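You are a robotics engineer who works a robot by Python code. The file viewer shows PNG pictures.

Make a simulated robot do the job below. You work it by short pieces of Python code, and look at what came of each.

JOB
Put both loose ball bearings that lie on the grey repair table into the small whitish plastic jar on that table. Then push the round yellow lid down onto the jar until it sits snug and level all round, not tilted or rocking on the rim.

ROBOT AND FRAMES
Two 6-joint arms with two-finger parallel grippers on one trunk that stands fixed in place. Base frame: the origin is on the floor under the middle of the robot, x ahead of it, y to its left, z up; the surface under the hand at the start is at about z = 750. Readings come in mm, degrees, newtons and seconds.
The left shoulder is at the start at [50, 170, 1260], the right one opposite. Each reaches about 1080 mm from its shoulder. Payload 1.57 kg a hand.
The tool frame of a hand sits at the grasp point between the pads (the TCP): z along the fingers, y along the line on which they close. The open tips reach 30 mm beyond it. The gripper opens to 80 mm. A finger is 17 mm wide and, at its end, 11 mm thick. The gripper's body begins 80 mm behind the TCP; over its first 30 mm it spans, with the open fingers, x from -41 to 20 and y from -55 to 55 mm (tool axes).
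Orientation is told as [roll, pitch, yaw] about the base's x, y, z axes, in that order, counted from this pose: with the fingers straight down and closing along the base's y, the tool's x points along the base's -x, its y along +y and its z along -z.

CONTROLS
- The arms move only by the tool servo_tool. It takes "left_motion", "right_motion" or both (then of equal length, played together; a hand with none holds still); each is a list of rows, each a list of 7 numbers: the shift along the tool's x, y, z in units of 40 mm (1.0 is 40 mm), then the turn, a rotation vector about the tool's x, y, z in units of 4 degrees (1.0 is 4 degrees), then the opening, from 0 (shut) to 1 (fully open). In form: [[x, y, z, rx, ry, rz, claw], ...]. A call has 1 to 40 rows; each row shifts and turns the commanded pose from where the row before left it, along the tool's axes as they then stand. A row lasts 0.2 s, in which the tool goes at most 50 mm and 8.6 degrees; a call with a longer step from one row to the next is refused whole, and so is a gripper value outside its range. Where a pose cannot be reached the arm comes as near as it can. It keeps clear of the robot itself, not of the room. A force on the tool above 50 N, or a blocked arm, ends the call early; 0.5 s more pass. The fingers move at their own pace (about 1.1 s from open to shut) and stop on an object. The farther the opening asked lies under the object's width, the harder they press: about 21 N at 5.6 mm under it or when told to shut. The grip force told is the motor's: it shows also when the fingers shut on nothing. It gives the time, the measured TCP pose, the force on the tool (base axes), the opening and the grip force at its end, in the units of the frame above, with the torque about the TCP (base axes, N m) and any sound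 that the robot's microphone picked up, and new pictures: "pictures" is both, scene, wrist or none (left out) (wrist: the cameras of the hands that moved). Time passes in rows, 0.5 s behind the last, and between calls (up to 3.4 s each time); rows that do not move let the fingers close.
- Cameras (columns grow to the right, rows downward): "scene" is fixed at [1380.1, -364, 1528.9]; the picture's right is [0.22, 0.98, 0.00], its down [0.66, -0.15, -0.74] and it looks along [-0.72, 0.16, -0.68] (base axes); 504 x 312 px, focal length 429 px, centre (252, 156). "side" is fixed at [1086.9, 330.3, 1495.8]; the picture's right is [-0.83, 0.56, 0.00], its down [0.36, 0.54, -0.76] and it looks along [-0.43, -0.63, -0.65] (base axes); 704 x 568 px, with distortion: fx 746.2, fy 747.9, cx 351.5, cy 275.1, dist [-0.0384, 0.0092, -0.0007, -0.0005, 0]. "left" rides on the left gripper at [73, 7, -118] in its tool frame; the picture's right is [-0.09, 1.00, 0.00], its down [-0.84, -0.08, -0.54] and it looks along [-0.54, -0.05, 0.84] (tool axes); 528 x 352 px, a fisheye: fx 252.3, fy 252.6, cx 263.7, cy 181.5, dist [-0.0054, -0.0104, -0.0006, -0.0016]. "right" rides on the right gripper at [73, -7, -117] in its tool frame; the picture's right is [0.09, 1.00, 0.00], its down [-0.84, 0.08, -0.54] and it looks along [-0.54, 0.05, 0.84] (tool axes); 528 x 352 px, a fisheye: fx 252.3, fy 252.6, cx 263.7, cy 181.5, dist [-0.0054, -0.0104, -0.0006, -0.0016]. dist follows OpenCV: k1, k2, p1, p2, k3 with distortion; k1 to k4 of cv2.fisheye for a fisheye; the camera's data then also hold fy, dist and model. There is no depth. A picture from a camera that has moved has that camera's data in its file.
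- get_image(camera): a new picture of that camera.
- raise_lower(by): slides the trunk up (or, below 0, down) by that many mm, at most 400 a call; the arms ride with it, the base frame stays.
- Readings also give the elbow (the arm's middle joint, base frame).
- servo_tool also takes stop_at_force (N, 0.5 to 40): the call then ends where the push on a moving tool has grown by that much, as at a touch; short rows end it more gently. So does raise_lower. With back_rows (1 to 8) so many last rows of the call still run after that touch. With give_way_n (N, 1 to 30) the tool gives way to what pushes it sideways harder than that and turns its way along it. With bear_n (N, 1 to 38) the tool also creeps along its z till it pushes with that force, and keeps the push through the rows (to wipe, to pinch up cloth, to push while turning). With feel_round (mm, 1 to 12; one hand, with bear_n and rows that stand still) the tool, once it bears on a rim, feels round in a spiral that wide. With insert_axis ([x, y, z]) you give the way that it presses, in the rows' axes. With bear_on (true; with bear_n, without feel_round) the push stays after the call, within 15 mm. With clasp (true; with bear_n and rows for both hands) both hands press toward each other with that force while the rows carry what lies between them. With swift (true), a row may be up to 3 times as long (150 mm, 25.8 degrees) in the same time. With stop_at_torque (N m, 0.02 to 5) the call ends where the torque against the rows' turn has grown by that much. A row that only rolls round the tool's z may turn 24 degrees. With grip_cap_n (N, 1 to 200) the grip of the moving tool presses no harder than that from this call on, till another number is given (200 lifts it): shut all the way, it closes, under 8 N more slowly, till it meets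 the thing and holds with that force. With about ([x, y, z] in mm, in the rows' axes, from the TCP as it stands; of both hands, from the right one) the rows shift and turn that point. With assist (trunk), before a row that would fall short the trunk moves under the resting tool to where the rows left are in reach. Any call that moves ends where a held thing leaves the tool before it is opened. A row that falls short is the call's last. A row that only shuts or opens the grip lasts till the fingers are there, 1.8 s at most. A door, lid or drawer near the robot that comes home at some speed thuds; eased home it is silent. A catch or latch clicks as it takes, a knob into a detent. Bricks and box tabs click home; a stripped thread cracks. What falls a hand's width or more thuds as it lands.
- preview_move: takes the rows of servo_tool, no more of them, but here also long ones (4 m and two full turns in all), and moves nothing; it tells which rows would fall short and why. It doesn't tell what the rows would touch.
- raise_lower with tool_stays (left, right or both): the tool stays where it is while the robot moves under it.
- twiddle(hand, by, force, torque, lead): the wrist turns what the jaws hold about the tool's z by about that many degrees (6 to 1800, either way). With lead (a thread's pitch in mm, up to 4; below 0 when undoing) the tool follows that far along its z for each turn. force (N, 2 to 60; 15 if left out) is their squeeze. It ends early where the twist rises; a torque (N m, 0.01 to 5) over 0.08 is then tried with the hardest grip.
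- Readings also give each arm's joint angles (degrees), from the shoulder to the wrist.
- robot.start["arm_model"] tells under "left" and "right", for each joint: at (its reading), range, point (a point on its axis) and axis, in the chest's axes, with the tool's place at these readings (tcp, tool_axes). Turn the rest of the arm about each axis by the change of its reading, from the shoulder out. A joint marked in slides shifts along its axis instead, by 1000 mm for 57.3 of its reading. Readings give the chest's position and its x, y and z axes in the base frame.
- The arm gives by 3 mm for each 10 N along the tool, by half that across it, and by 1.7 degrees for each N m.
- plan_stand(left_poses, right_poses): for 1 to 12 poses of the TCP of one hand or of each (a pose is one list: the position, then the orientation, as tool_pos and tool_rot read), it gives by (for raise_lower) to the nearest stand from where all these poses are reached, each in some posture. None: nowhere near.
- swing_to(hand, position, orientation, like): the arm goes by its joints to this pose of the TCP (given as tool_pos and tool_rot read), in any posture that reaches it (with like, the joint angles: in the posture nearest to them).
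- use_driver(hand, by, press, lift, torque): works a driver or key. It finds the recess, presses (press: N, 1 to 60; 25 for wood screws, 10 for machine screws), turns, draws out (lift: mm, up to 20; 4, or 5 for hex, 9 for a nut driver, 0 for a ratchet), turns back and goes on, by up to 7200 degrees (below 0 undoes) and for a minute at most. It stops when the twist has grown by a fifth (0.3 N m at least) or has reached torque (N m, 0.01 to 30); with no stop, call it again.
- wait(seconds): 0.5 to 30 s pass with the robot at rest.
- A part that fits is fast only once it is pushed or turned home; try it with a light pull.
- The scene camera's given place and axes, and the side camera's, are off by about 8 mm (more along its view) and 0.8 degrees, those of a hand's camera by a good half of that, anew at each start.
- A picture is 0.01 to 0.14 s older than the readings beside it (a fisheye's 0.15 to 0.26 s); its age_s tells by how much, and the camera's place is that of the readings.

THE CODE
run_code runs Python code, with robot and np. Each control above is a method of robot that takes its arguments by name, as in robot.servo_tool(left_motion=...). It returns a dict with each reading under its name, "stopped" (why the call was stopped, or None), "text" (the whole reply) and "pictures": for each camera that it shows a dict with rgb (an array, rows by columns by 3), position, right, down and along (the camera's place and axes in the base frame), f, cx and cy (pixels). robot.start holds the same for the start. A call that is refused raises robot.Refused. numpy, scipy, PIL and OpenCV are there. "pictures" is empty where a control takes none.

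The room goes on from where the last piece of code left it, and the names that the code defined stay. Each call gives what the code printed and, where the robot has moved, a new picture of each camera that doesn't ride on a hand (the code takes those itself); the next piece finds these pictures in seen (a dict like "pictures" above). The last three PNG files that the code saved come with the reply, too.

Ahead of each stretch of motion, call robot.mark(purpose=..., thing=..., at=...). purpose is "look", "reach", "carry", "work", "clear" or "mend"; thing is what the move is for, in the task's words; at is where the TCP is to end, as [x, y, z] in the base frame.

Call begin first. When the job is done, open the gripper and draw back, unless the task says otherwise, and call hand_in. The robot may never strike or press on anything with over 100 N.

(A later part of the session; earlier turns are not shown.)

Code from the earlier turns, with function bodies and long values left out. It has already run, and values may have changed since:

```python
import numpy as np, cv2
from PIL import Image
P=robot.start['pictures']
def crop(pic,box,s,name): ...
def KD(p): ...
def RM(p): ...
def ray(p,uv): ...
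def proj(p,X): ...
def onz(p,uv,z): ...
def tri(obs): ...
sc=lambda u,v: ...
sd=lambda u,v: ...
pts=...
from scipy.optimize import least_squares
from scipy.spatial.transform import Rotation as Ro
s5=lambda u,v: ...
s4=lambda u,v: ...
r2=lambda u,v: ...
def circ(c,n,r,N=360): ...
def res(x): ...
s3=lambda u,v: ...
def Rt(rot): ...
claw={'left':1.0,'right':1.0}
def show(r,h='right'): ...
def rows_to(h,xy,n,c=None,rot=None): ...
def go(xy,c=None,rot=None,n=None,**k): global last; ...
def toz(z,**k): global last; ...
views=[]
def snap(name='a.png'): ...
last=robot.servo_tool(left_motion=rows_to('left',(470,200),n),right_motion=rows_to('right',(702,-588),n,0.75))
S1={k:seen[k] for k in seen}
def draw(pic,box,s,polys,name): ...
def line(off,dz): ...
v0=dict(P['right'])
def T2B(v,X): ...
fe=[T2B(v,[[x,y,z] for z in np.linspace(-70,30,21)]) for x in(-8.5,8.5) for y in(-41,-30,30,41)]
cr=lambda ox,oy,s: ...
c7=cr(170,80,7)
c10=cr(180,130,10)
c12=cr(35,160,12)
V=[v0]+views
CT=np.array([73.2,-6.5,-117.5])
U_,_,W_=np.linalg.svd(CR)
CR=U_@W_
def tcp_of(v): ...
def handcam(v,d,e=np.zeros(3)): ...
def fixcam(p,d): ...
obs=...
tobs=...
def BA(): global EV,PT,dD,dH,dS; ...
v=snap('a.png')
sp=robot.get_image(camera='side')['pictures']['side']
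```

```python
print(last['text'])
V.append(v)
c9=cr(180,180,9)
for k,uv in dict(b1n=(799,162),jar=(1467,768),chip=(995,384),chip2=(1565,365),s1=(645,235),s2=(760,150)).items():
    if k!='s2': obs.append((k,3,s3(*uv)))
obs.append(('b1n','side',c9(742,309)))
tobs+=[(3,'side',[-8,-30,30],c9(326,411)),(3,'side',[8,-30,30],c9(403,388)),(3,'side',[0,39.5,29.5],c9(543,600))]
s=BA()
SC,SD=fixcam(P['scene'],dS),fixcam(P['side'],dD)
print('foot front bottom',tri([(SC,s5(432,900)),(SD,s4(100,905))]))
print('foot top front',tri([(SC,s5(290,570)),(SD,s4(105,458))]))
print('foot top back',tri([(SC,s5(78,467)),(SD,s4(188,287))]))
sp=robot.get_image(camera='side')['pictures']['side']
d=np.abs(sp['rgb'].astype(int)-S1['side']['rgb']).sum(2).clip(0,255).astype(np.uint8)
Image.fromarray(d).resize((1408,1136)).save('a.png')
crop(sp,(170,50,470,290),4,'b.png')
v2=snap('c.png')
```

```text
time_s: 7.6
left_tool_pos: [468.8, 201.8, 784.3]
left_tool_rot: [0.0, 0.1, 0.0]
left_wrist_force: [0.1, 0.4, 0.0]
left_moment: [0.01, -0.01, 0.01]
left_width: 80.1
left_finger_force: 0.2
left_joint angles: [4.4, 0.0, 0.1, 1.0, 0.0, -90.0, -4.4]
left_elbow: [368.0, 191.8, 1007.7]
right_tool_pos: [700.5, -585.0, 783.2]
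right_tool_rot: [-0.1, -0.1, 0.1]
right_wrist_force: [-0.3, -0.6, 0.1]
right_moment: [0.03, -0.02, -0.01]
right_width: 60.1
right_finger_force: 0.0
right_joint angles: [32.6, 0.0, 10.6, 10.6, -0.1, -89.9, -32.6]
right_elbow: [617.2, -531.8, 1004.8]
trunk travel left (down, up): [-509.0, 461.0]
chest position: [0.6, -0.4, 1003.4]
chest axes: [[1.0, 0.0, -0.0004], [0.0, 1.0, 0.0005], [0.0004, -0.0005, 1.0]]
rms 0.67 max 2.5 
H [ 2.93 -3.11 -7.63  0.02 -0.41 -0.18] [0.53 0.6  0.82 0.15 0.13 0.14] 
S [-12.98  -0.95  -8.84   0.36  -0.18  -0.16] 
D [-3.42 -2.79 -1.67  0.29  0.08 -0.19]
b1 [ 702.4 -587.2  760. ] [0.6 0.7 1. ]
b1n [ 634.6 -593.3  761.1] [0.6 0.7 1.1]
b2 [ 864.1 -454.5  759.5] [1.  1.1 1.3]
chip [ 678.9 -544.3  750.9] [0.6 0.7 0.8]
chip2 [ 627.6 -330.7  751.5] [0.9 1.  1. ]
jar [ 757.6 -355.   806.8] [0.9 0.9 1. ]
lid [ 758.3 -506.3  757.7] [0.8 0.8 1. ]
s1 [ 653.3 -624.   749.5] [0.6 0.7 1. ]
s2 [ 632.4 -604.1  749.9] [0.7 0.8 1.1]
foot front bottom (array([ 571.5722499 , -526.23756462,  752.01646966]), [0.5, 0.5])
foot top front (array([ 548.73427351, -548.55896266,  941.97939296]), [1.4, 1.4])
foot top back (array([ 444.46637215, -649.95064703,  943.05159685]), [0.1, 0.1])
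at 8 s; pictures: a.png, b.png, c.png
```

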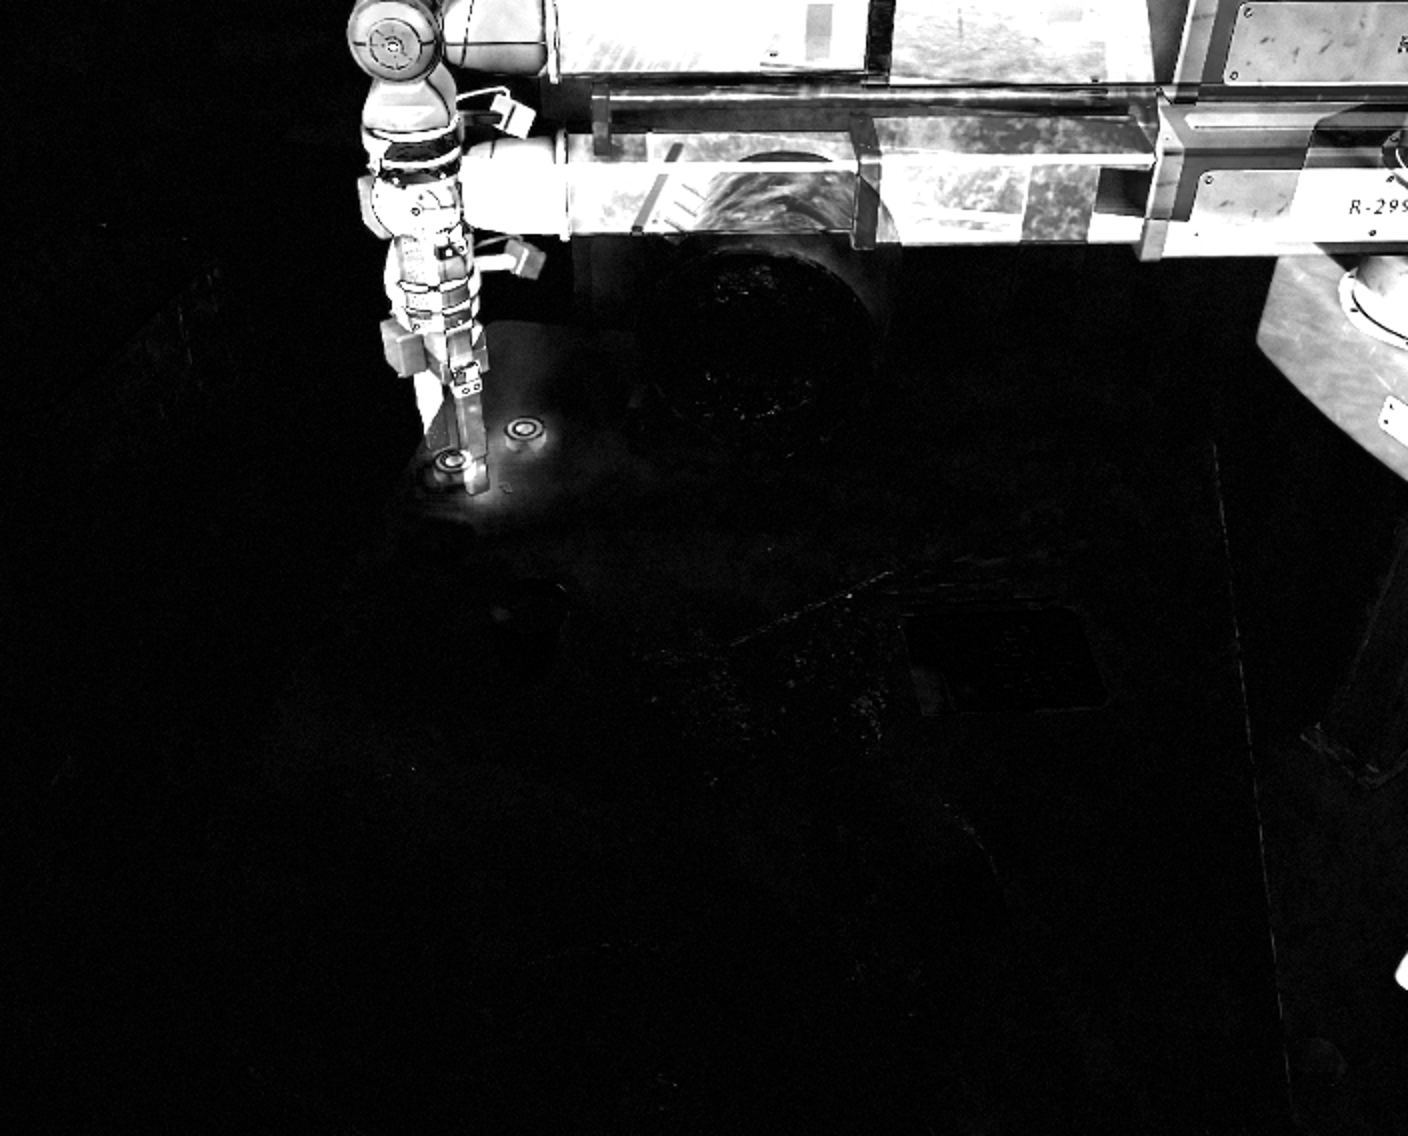

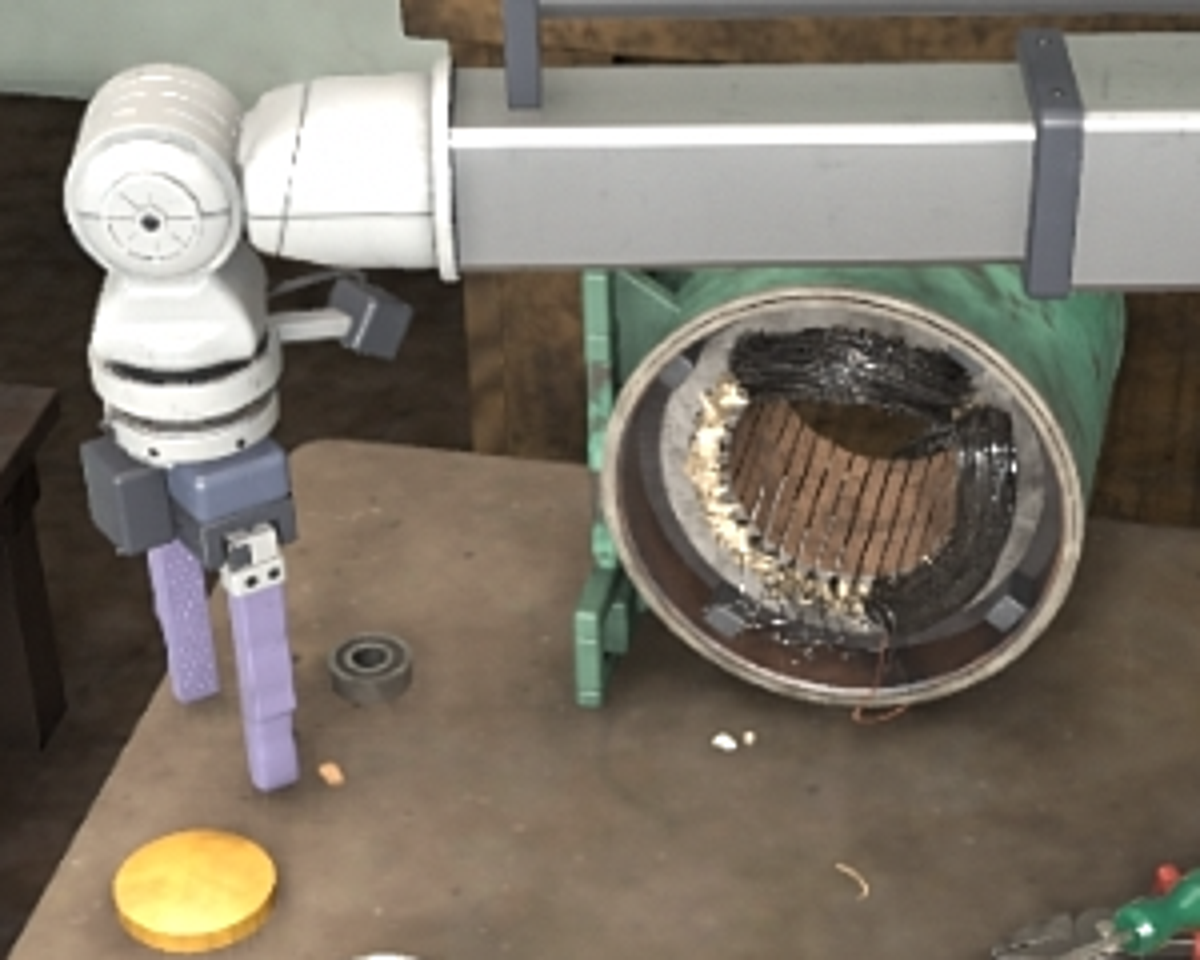

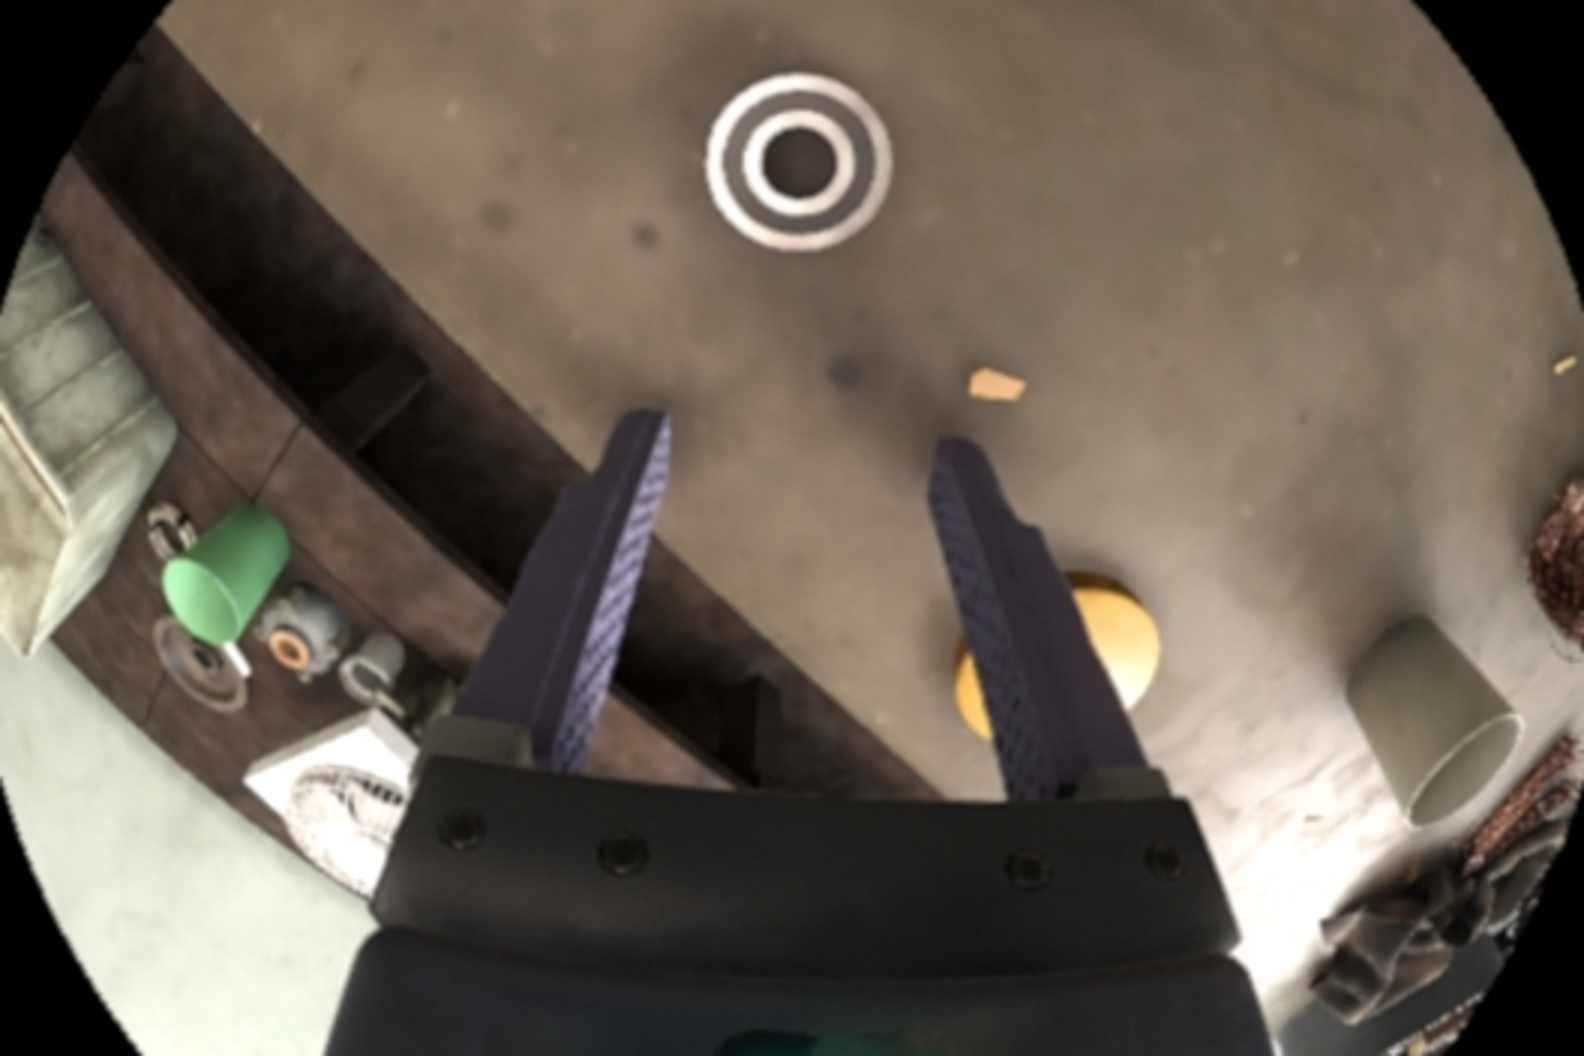

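```python
robot.mark(purpose='reach',thing='first ball bearing',at=[634.6,-593.3,783])
go((634.6,-593.3),rot=[0,0,20],n=7)
v=snap('a.png')
crop(robot.get_image(camera='side')['pictures']['side'],(210,160,310,260),9,'b.png')
```

```text
t 9.7 stop None [634.9, -594.1, 783.9] [0.1, -0.1, 19.7] F [-0.7, 0.2, 0.7] M [0.01, 0.01, 0.0] w 60.1 0.0 chest [0.5, -0.5, 1003.3]
at 10 s; pictures: scene, side, a.png, b.png
```

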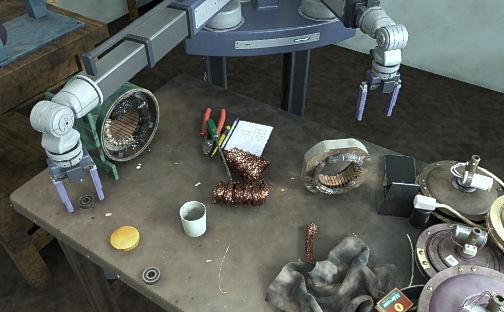

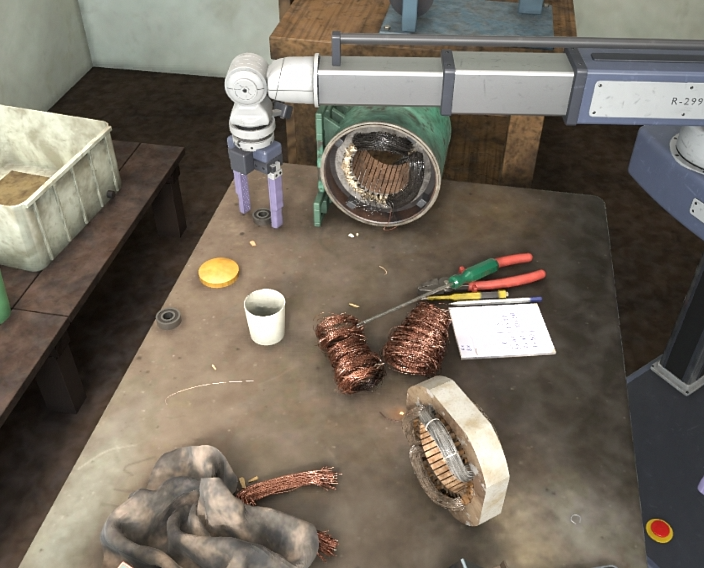

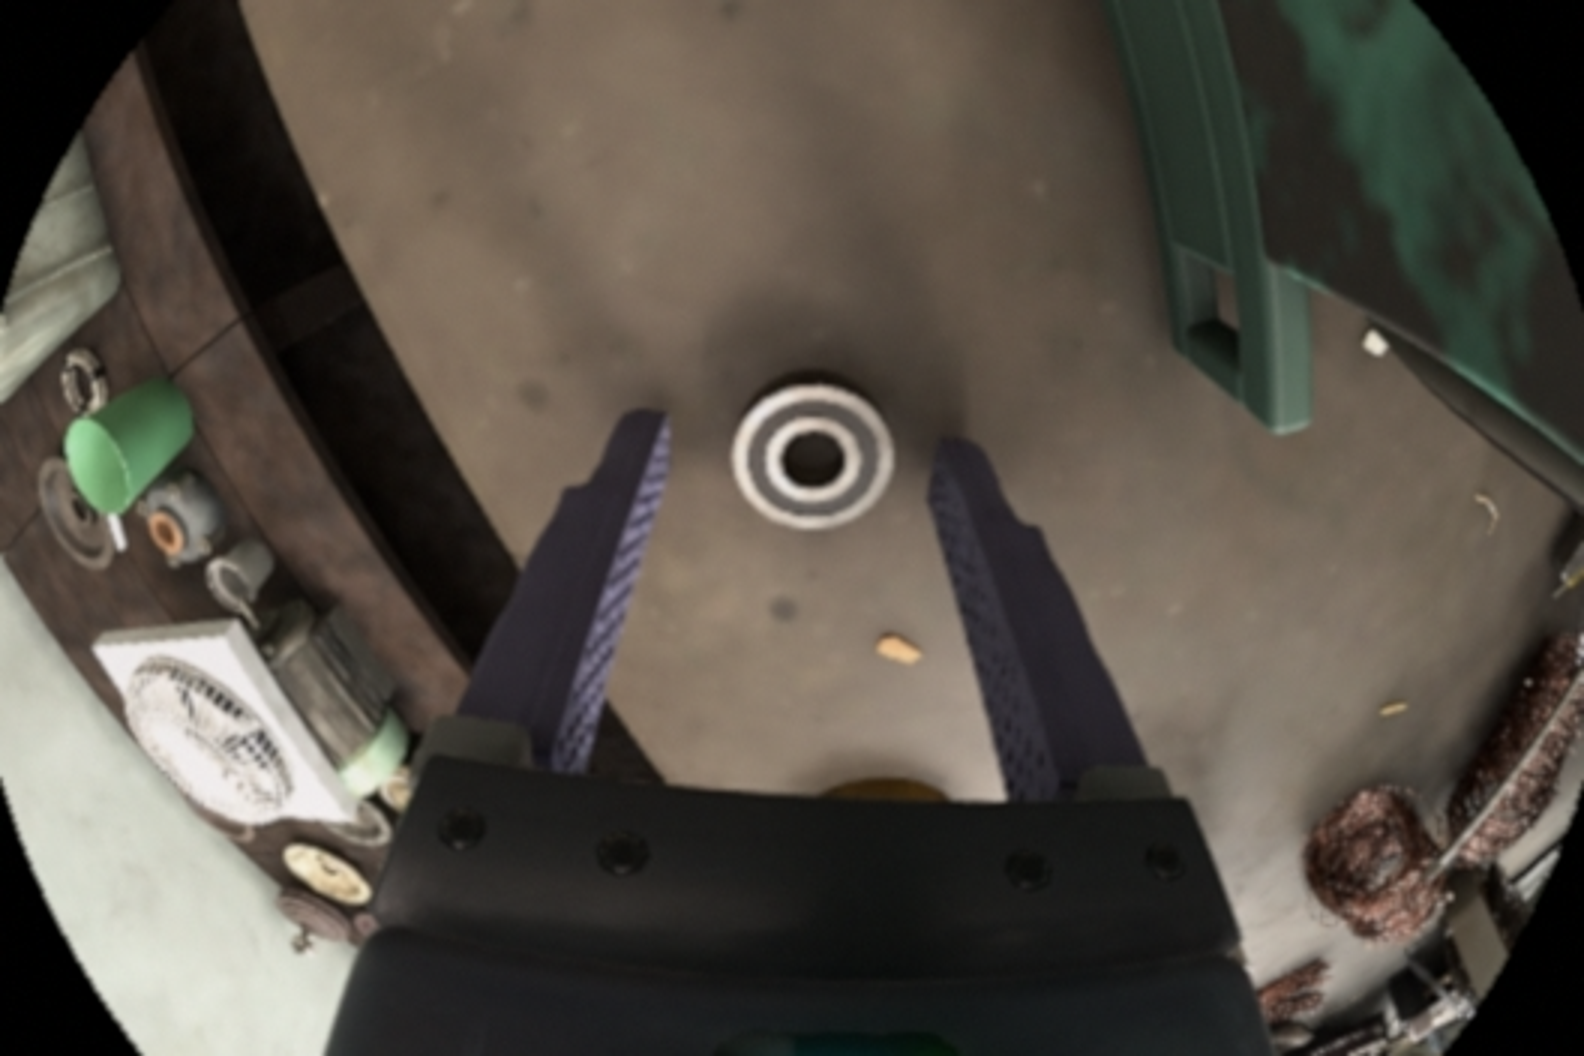

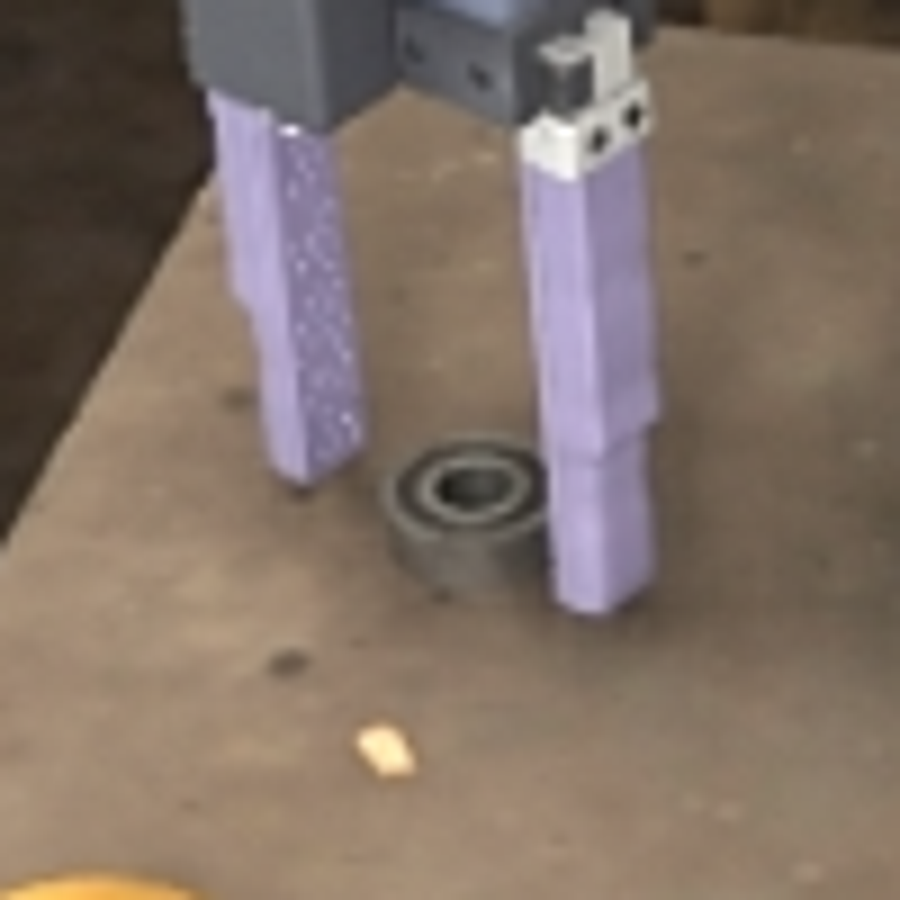

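```python
V.append(v)
for k,uv in dict(b1n=(813,456.5),chip=(899,649),chip2=(1393,709),s1=(531,395)).items(): obs.append((k,4,s3(*uv)))
def grip(c,n=1,**k):
    global last
    last=robot.servo_tool(right_motion=[[0,0,0,0,0,0,c]]*n,**k);claw['right']=c;show(last)
    ex=[l for l in last['text'].split('\n') if 'sound' in l or 'heard' in l]
    if ex: print(ex)
    return last
grip(0.3)
if 28<last['right_width']<37:
    robot.mark(purpose='carry',thing='first ball bearing',at=[757.6,-355,840])
    toz(853)
v=snap('a.png')
s=BA()
```

```text
t 10.8 stop None [634.5, -593.8, 783.9] [0.1, -0.1, 19.7] F [0.5, 1.8, -0.3] M [0.0, -0.01, 0.01] w 33.7 19.8 chest [0.5, -0.4, 1003.3]
t 11.9 stop None [634.8, -593.3, 853.5] [0.1, -0.1, 19.7] F [0.0, 0.0, -0.1] M [-0.03, -0.03, -0.01] w 33.7 20.3 chest [-0.2, -1.2, 1073.0]
rms 9.29 max 104.1 
H [ 2.72 -2.9  -8.54  0.16 -0.24 -0.22] [0.56 0.66 0.83 0.15 0.14 0.14] 
S [-14.69  -0.28  -8.02   0.33  -0.26  -0.1 ] 
D [-4.97 -4.61 -0.79  0.39  0.07 -0.15]
b1 [ 701.7 -587.8  759.6] [0.7 0.7 0.9]
b1n [ 633.  -593.7  759.6] [0.7 0.7 1.2]
b2 [ 863.1 -455.   759.1] [1.1 1.1 1.3]
chip [ 678.1 -544.6  751.1] [0.7 0.7 0.9]
chip2 [ 626.7 -331.3  751.7] [1. 1. 1.]
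jar [ 756.7 -355.5  806.7] [0.9 1.  1. ]
lid [ 757.5 -506.8  757.3] [0.8 0.9 1. ]
s1 [ 652.5 -625.4  747.7] [0.7 0.8 1.3]
s2 [ 631.6 -604.9  749.2] [0.7 0.8 1.1]
at 12 s; pictures: scene, side, a.png
```

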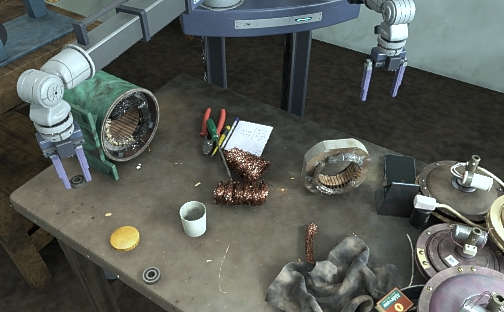

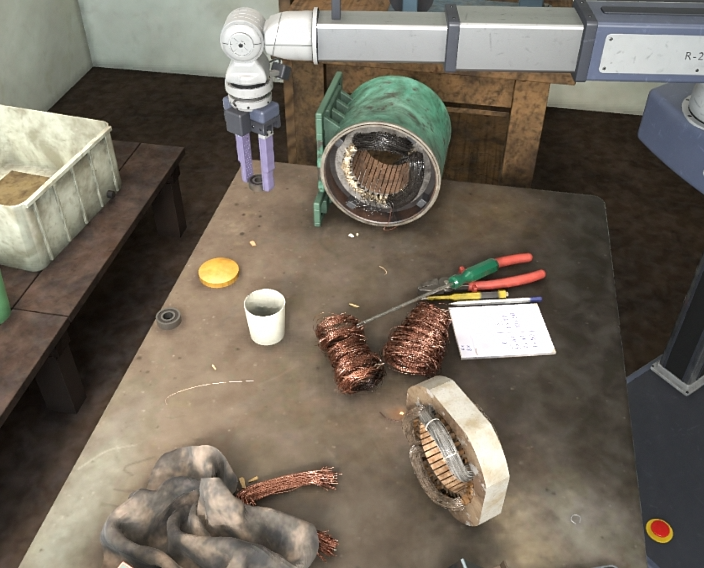

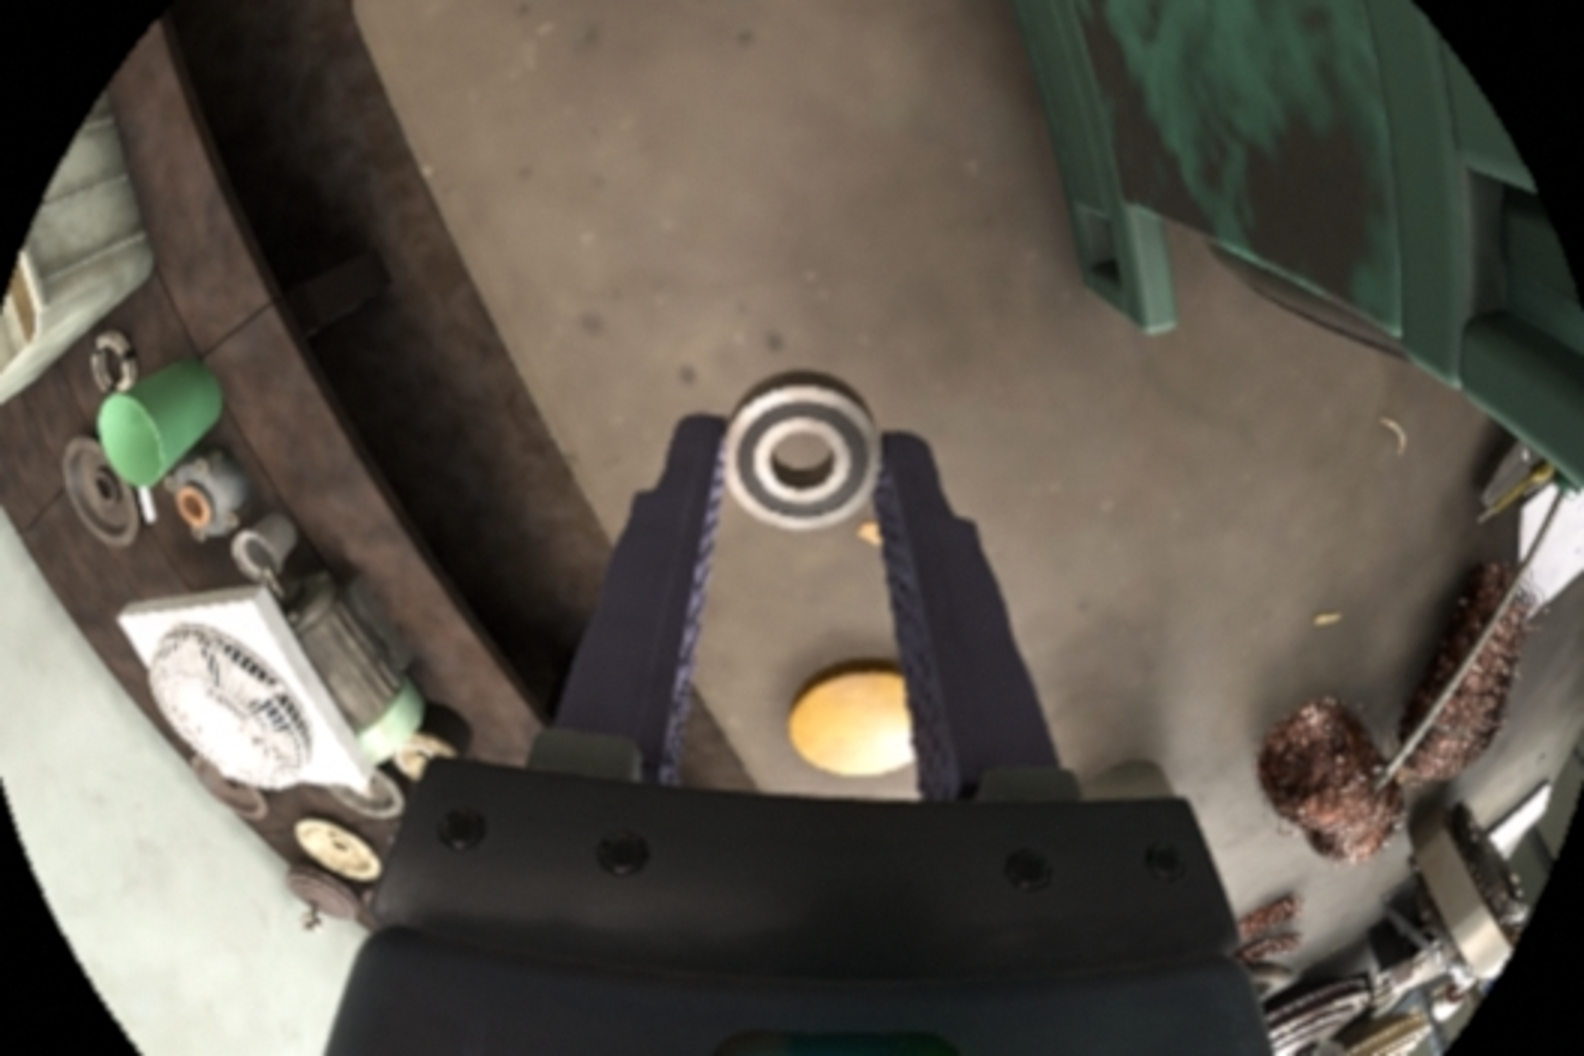

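```python
obs=[o for o in obs if not(o[0]=='s1' and o[1]==4)]
V.append(v)
for k,uv in dict(chip2=(1326,619),s1=(687,374),s2=(774,342)).items(): obs.append((k,5,s3(*uv)))
s=BA()
q=handcam(v,dH);b=onz(q,s3(802,456),q['t'][2]-23);print('bearing in hand',b-q['t'])
go(PT['jar'][:2]-(b-q['t'])[:2])
v=snap('a.png')
crop(robot.get_image(camera='side')['pictures']['side'],(215,250,315,350),9,'b.png')
crop(robot.get_image(camera='scene')['pictures']['scene'],(155,170,230,245),12,'c.png')
```

```text
rms 1.36 max 13.4 
H [ 2.85 -3.19 -7.87 -0.01 -0.36 -0.19] [0.52 0.56 0.78 0.13 0.12 0.14] 
S [-13.36  -1.15  -9.24   0.41  -0.16  -0.14] 
D [-3.89 -4.32 -0.76  0.38  0.09 -0.19]
b1 [ 702.3 -587.   760.1] [0.6 0.6 0.9]
b1n [ 633.5 -593.2  758.3] [0.9 0.6 2.3]
b2 [ 863.8 -454.4  759.7] [1.  1.1 1.2]
chip [ 678.8 -544.   751.2] [0.6 0.6 0.8]
chip2 [ 627.6 -330.6  752.4] [0.9 1.  0.9]
jar [ 757.5 -354.9  807.3] [0.9 0.9 0.9]
lid [ 758.1 -506.1  757.8] [0.7 0.8 1. ]
s1 [ 653.2 -623.9  749.6] [0.5 0.6 1. ]
s2 [ 632.4 -603.8  750.1] [0.6 0.6 1. ]
bearing in hand [ -2.76588947  -1.59923175 -23.        ]
t 14.7 stop None [758.7, -353.8, 851.3] [0.1, 0.0, 19.6] F [-0.1, 0.2, -0.1] M [0.01, 0.0, 0.03] w 33.7 19.8 chest [0.1, 0.1, 1071.8]
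at 15 s; pictures: scene, side, a.png, b.png, c.png
```

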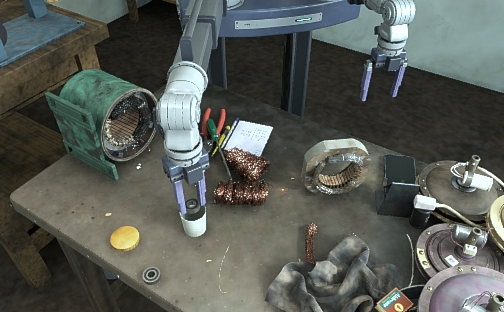

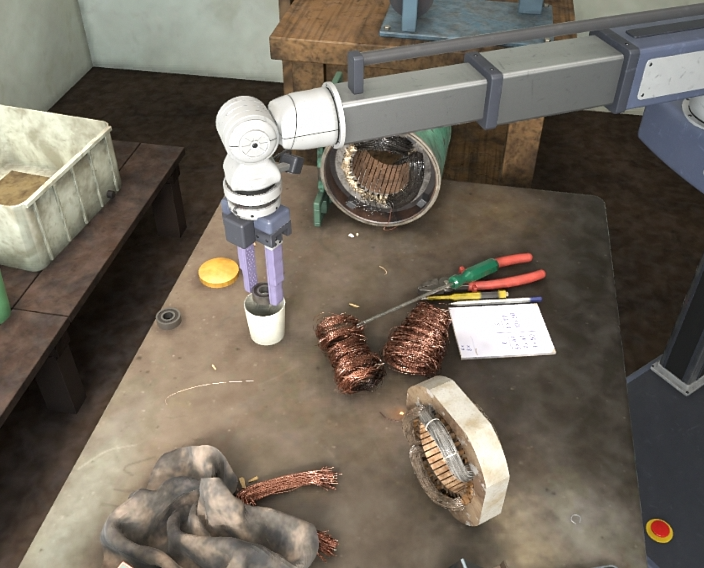

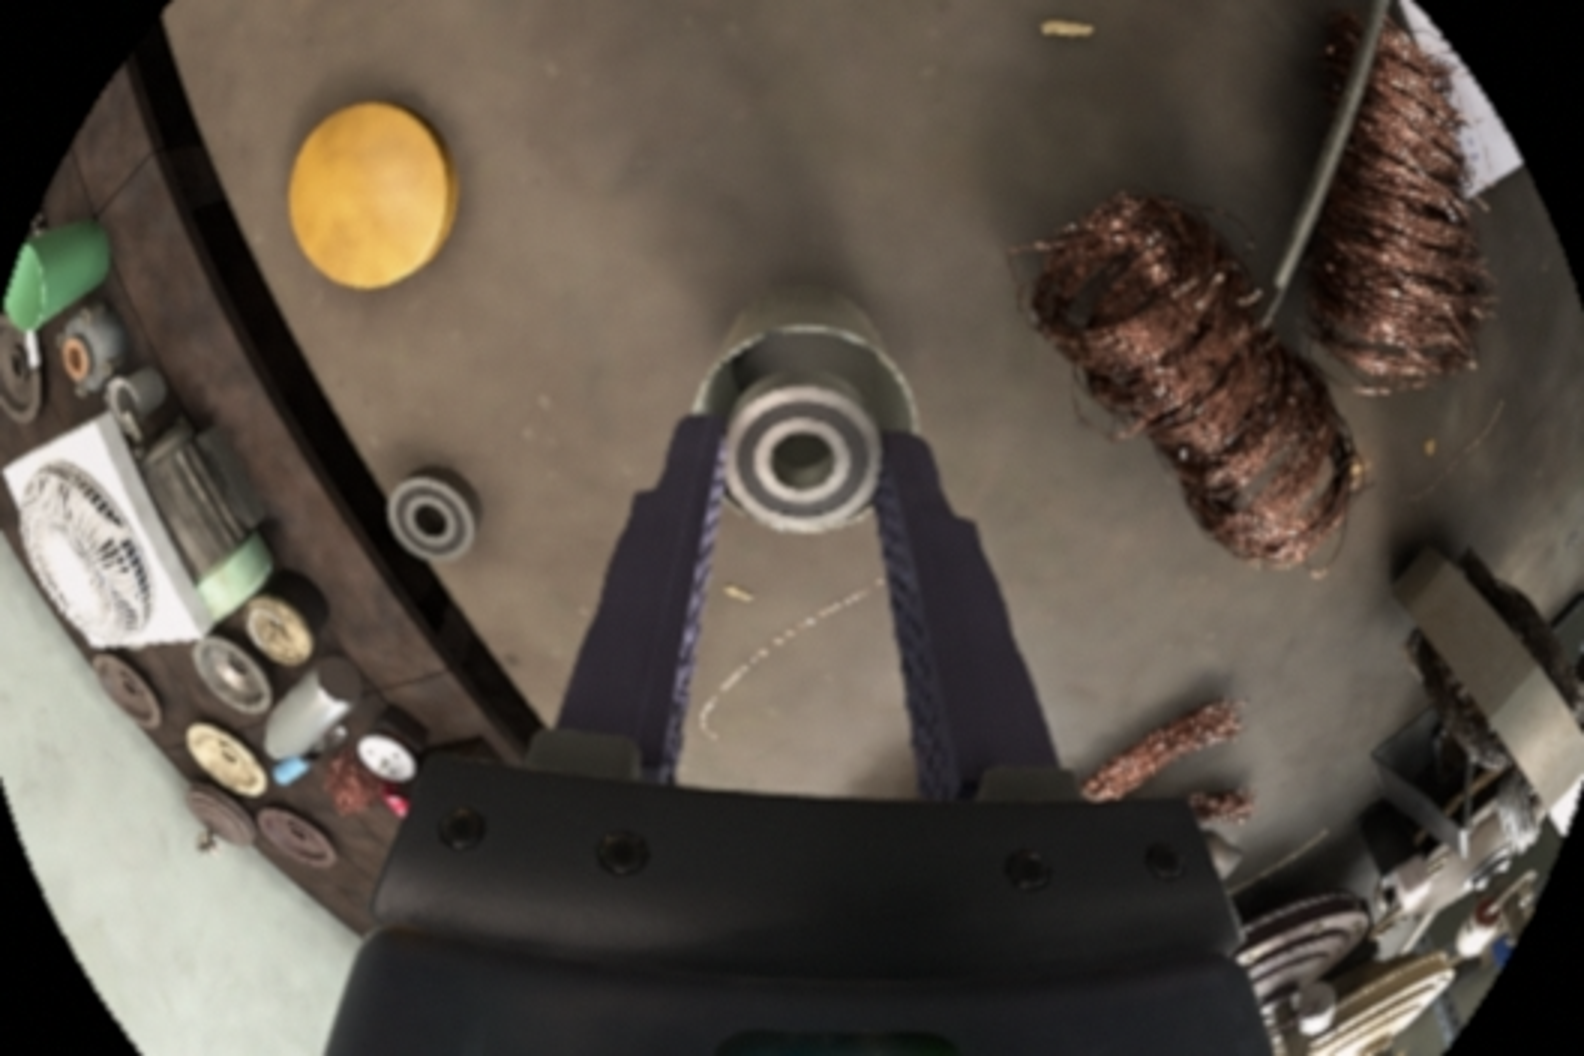

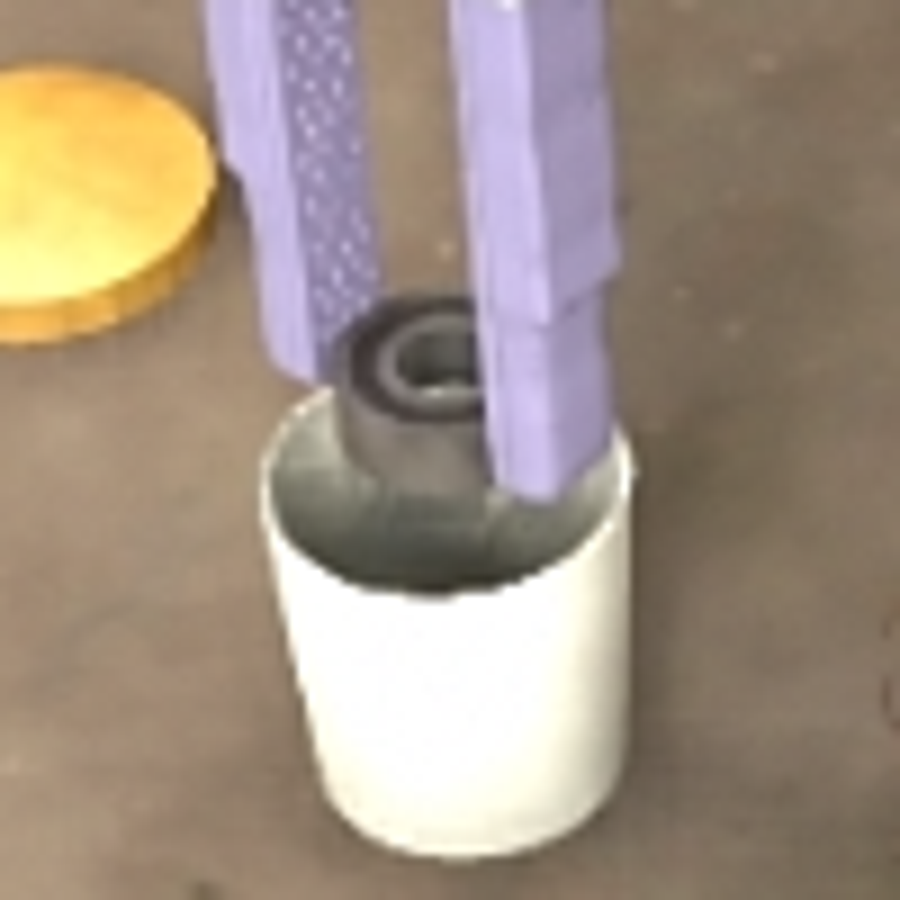

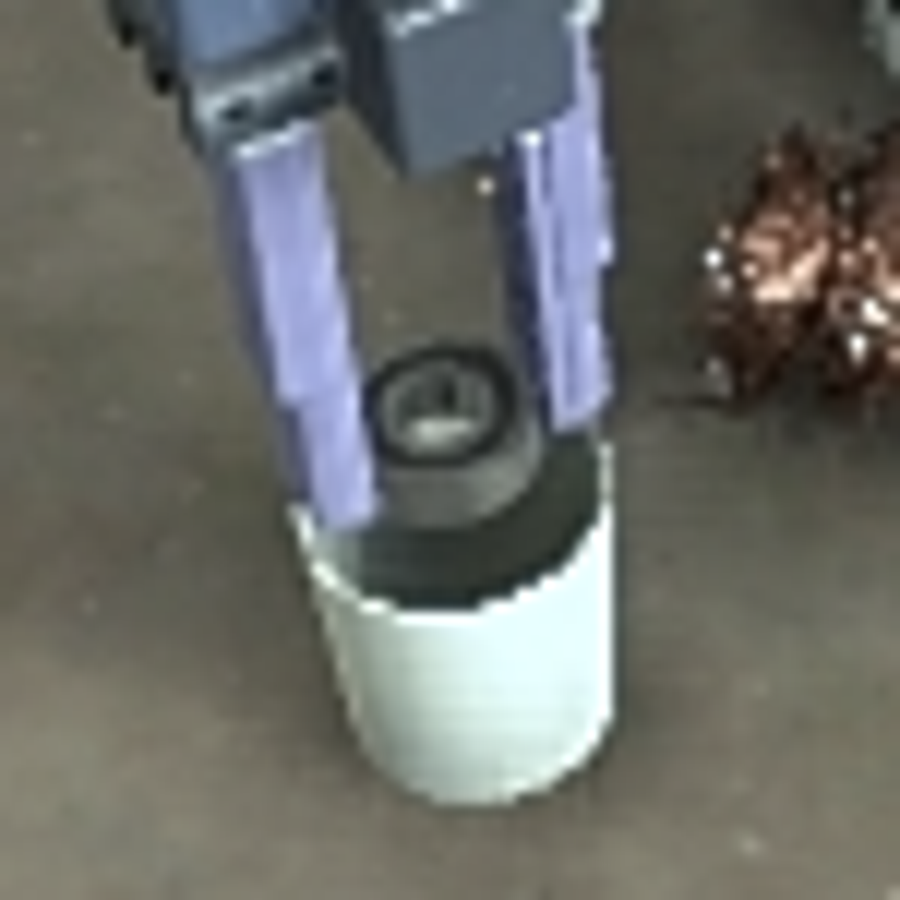

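```python
V.append(v)
for k,uv in dict(chip2=(1066,29),b2=(431,519),lid=(367,196),jar=(805,432)).items(): obs.append((k,6,s3(*uv)))
s=BA()
for o,r in zip(obs,s.fun[:2*len(obs)].reshape(-1,2)):
    if np.abs(r).max()>1.8: print(o[:2],r.round(1))
print(EV.round(1))
def fitc(q,uvs,z):
    X=onz(q,uvs,z)[:,:2];f=least_squares(lambda x:np.linalg.norm(X-x[:2],axis=1)-x[2],[*X.mean(0),25]);return f.x.round(2),f.fun.std().round(2)
q=handcam(v,dH)
print(q['t'],fitc(q,[s3(*p) for p in [(697,408),(714,368),(750,337),(806,326),(860,340),(897,376),(915,425),(805,531),(850,522)]],807))
```

```text
rms 1.39 max 14.0 
H [ 3.26 -3.19 -8.75 -0.06 -0.35 -0.13] [0.5  0.59 0.77 0.12 0.11 0.13] 
S [-11.24   0.3   -8.98   0.4   -0.09  -0.09] 
D [-2.22 -2.72 -0.89  0.37  0.17 -0.18]
b1 [ 702.5 -586.8  759.8] [0.6 0.6 0.9]
b1n [ 633.5 -593.1  757.9] [0.9 0.6 2.3]
b2 [ 864.3 -453.5  759.4] [0.8 0.9 1. ]
chip [ 679.  -543.7  751.1] [0.5 0.6 0.8]
chip2 [ 627.8 -330.1  752.9] [0.8 0.8 1. ]
jar [ 758.4 -353.7  807.5] [0.8 0.8 0.9]
lid [ 758.4 -505.3  757.2] [0.6 0.7 1. ]
s1 [ 653.2 -623.9  749.2] [0.5 0.6 1. ]
s2 [ 632.3 -603.7  749.7] [0.6 0.6 1. ]
('chip2', 'side') [-2.3 -1.2]
('jar', 0) [1.  2.2]
('b1n', 3) [ 0.  -4.5]
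('b1n', 'side') [-0.1  3. ]
('chip2', 5) [-0.9 -2. ]
('lid', 6) [-2.5  0.1]
('jar', 6) [ 0.  -1.9]
[[ 0.1  0.4  0.4]
 [ 0.3 -0.1  0.1]
 [ 0.9  0.7 -0.1]
 [-0.1 -0.1  0.2]
 [ 0.2 -0.1 -0. ]
 [-0.6 -0.1 -7. ]
 [-0.7 -0.7  0.2]]
[ 759.289042   -353.97781135  851.89805341] (array([ 760.7 , -352.65,   27.95]), np.float64(0.39))
at 15 s; pictures: none, as the robot has not moved
```

```python
vv=snap('a.png');print(vv['tp'],vv['position'],v['position'],vv['age_s'])
g=lambda p:cv2.cvtColor(p['rgb'],cv2.COLOR_RGB2GRAY).astype(np.float32)
for box in [(85,25,165,105),(340,60,450,190)]:
    a=g(v)[box[1]:box[3],box[0]:box[2]];b=g(vv)[box[1]:box[3],box[0]:box[2]]
    print(cv2.findTransformECC(a,b,np.eye(2,3,dtype=np.float32),cv2.MOTION_TRANSLATION)[1][:,2])
crop(vv,(215,90,320,195),10,'a.png')
```

```text
[ 758.7 -353.8  851.3] [ 693.1 -385.2  969.9] [ 693.1 -385.2  969.9] 0.206
[0.00144001 0.00369672]
[ 0.00603967 -0.00321876]
at 15 s; pictures: a.png
```

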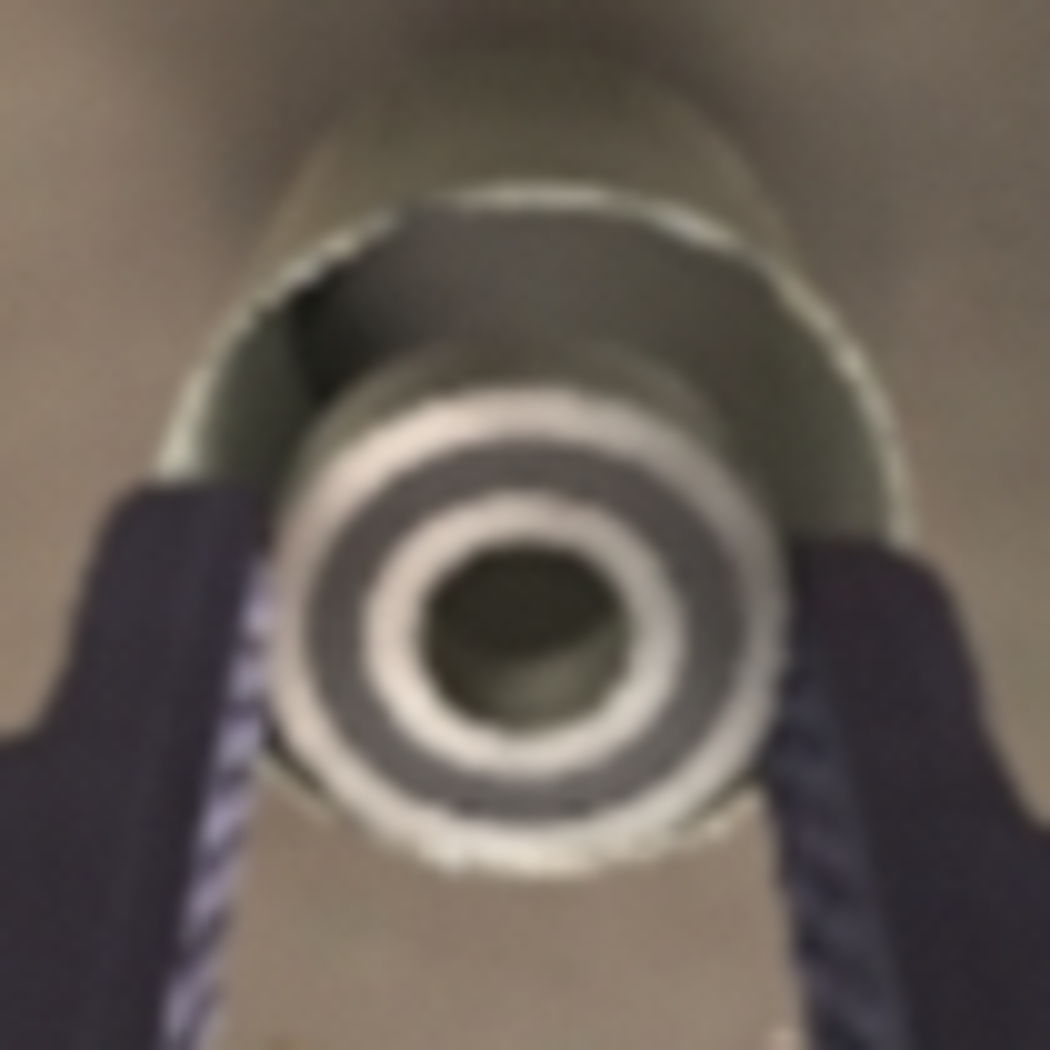

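```python
toz(839.5,stop_at_force=3)
va=snap('a.png')
robot.mark(purpose='clear',thing='first ball bearing',at=[759,-354,840])
grip(0.7);print(last['text'])
v=snap('b.png')
crop(robot.get_image(camera='side')['pictures']['side'],(215,250,315,350),9,'c.png')
```

```text
t 15.9 stop None [758.1, -354.5, 839.9] [0.1, 0.0, 19.7] F [-0.5, -0.7, -0.2] M [-0.01, -0.02, 0.01] w 33.7 19.8 chest [0.4, -1.0, 1061.8]
t 16.8 stop None [757.2, -355.4, 840.4] [0.1, 0.0, 19.7] F [0.3, 1.2, -0.5] M [0.01, -0.02, -0.02] w 55.3 0.1 chest [0.3, -0.9, 1062.0]
time_s: 16.8
left_tool_pos: [468.4, 201.1, 841.6]
left_tool_rot: [-0.1, 0.1, 0.0]
left_wrist_force: [-0.9, 0.2, -0.6]
left_mean force: [0.1, -0.06, -0.21]
left_moment: [0.0, -0.01, 0.02]
left_width: 80.1
left_finger_force: 0.0
left_joint angles: [4.3, 0.0, 0.1, 1.0, 0.0, -90.0, -4.3]
left_elbow: [368.6, 193.6, 1062.4]
right_tool_pos: [757.2, -355.4, 840.4]
right_tool_rot: [0.1, 0.0, 19.7]
right_wrist_force: [0.3, 1.2, -0.5]
right_mean force: [0.25, 0.26, -0.21]
right_moment: [0.01, -0.02, -0.02]
right_width: 55.3
right_finger_force: 0.1
right_joint angles: [14.6, 0.0, 9.5, 9.5, 0.1, -90.0, -34.3]
right_elbow: [659.0, -330.5, 1058.8]
right joints allow a turn about the tool's z of: [200.0, -130.0]
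trunk travel left (down, up): [-566.0, 404.0]
chest position: [0.3, -0.9, 1062.0]
chest axes: [[1.0, 0.0, -0.0005], [0.0, 1.0, 0.0002], [0.0005, -0.0002, 1.0]]
at 17 s; pictures: scene, side, a.png, b.png, c.png
```

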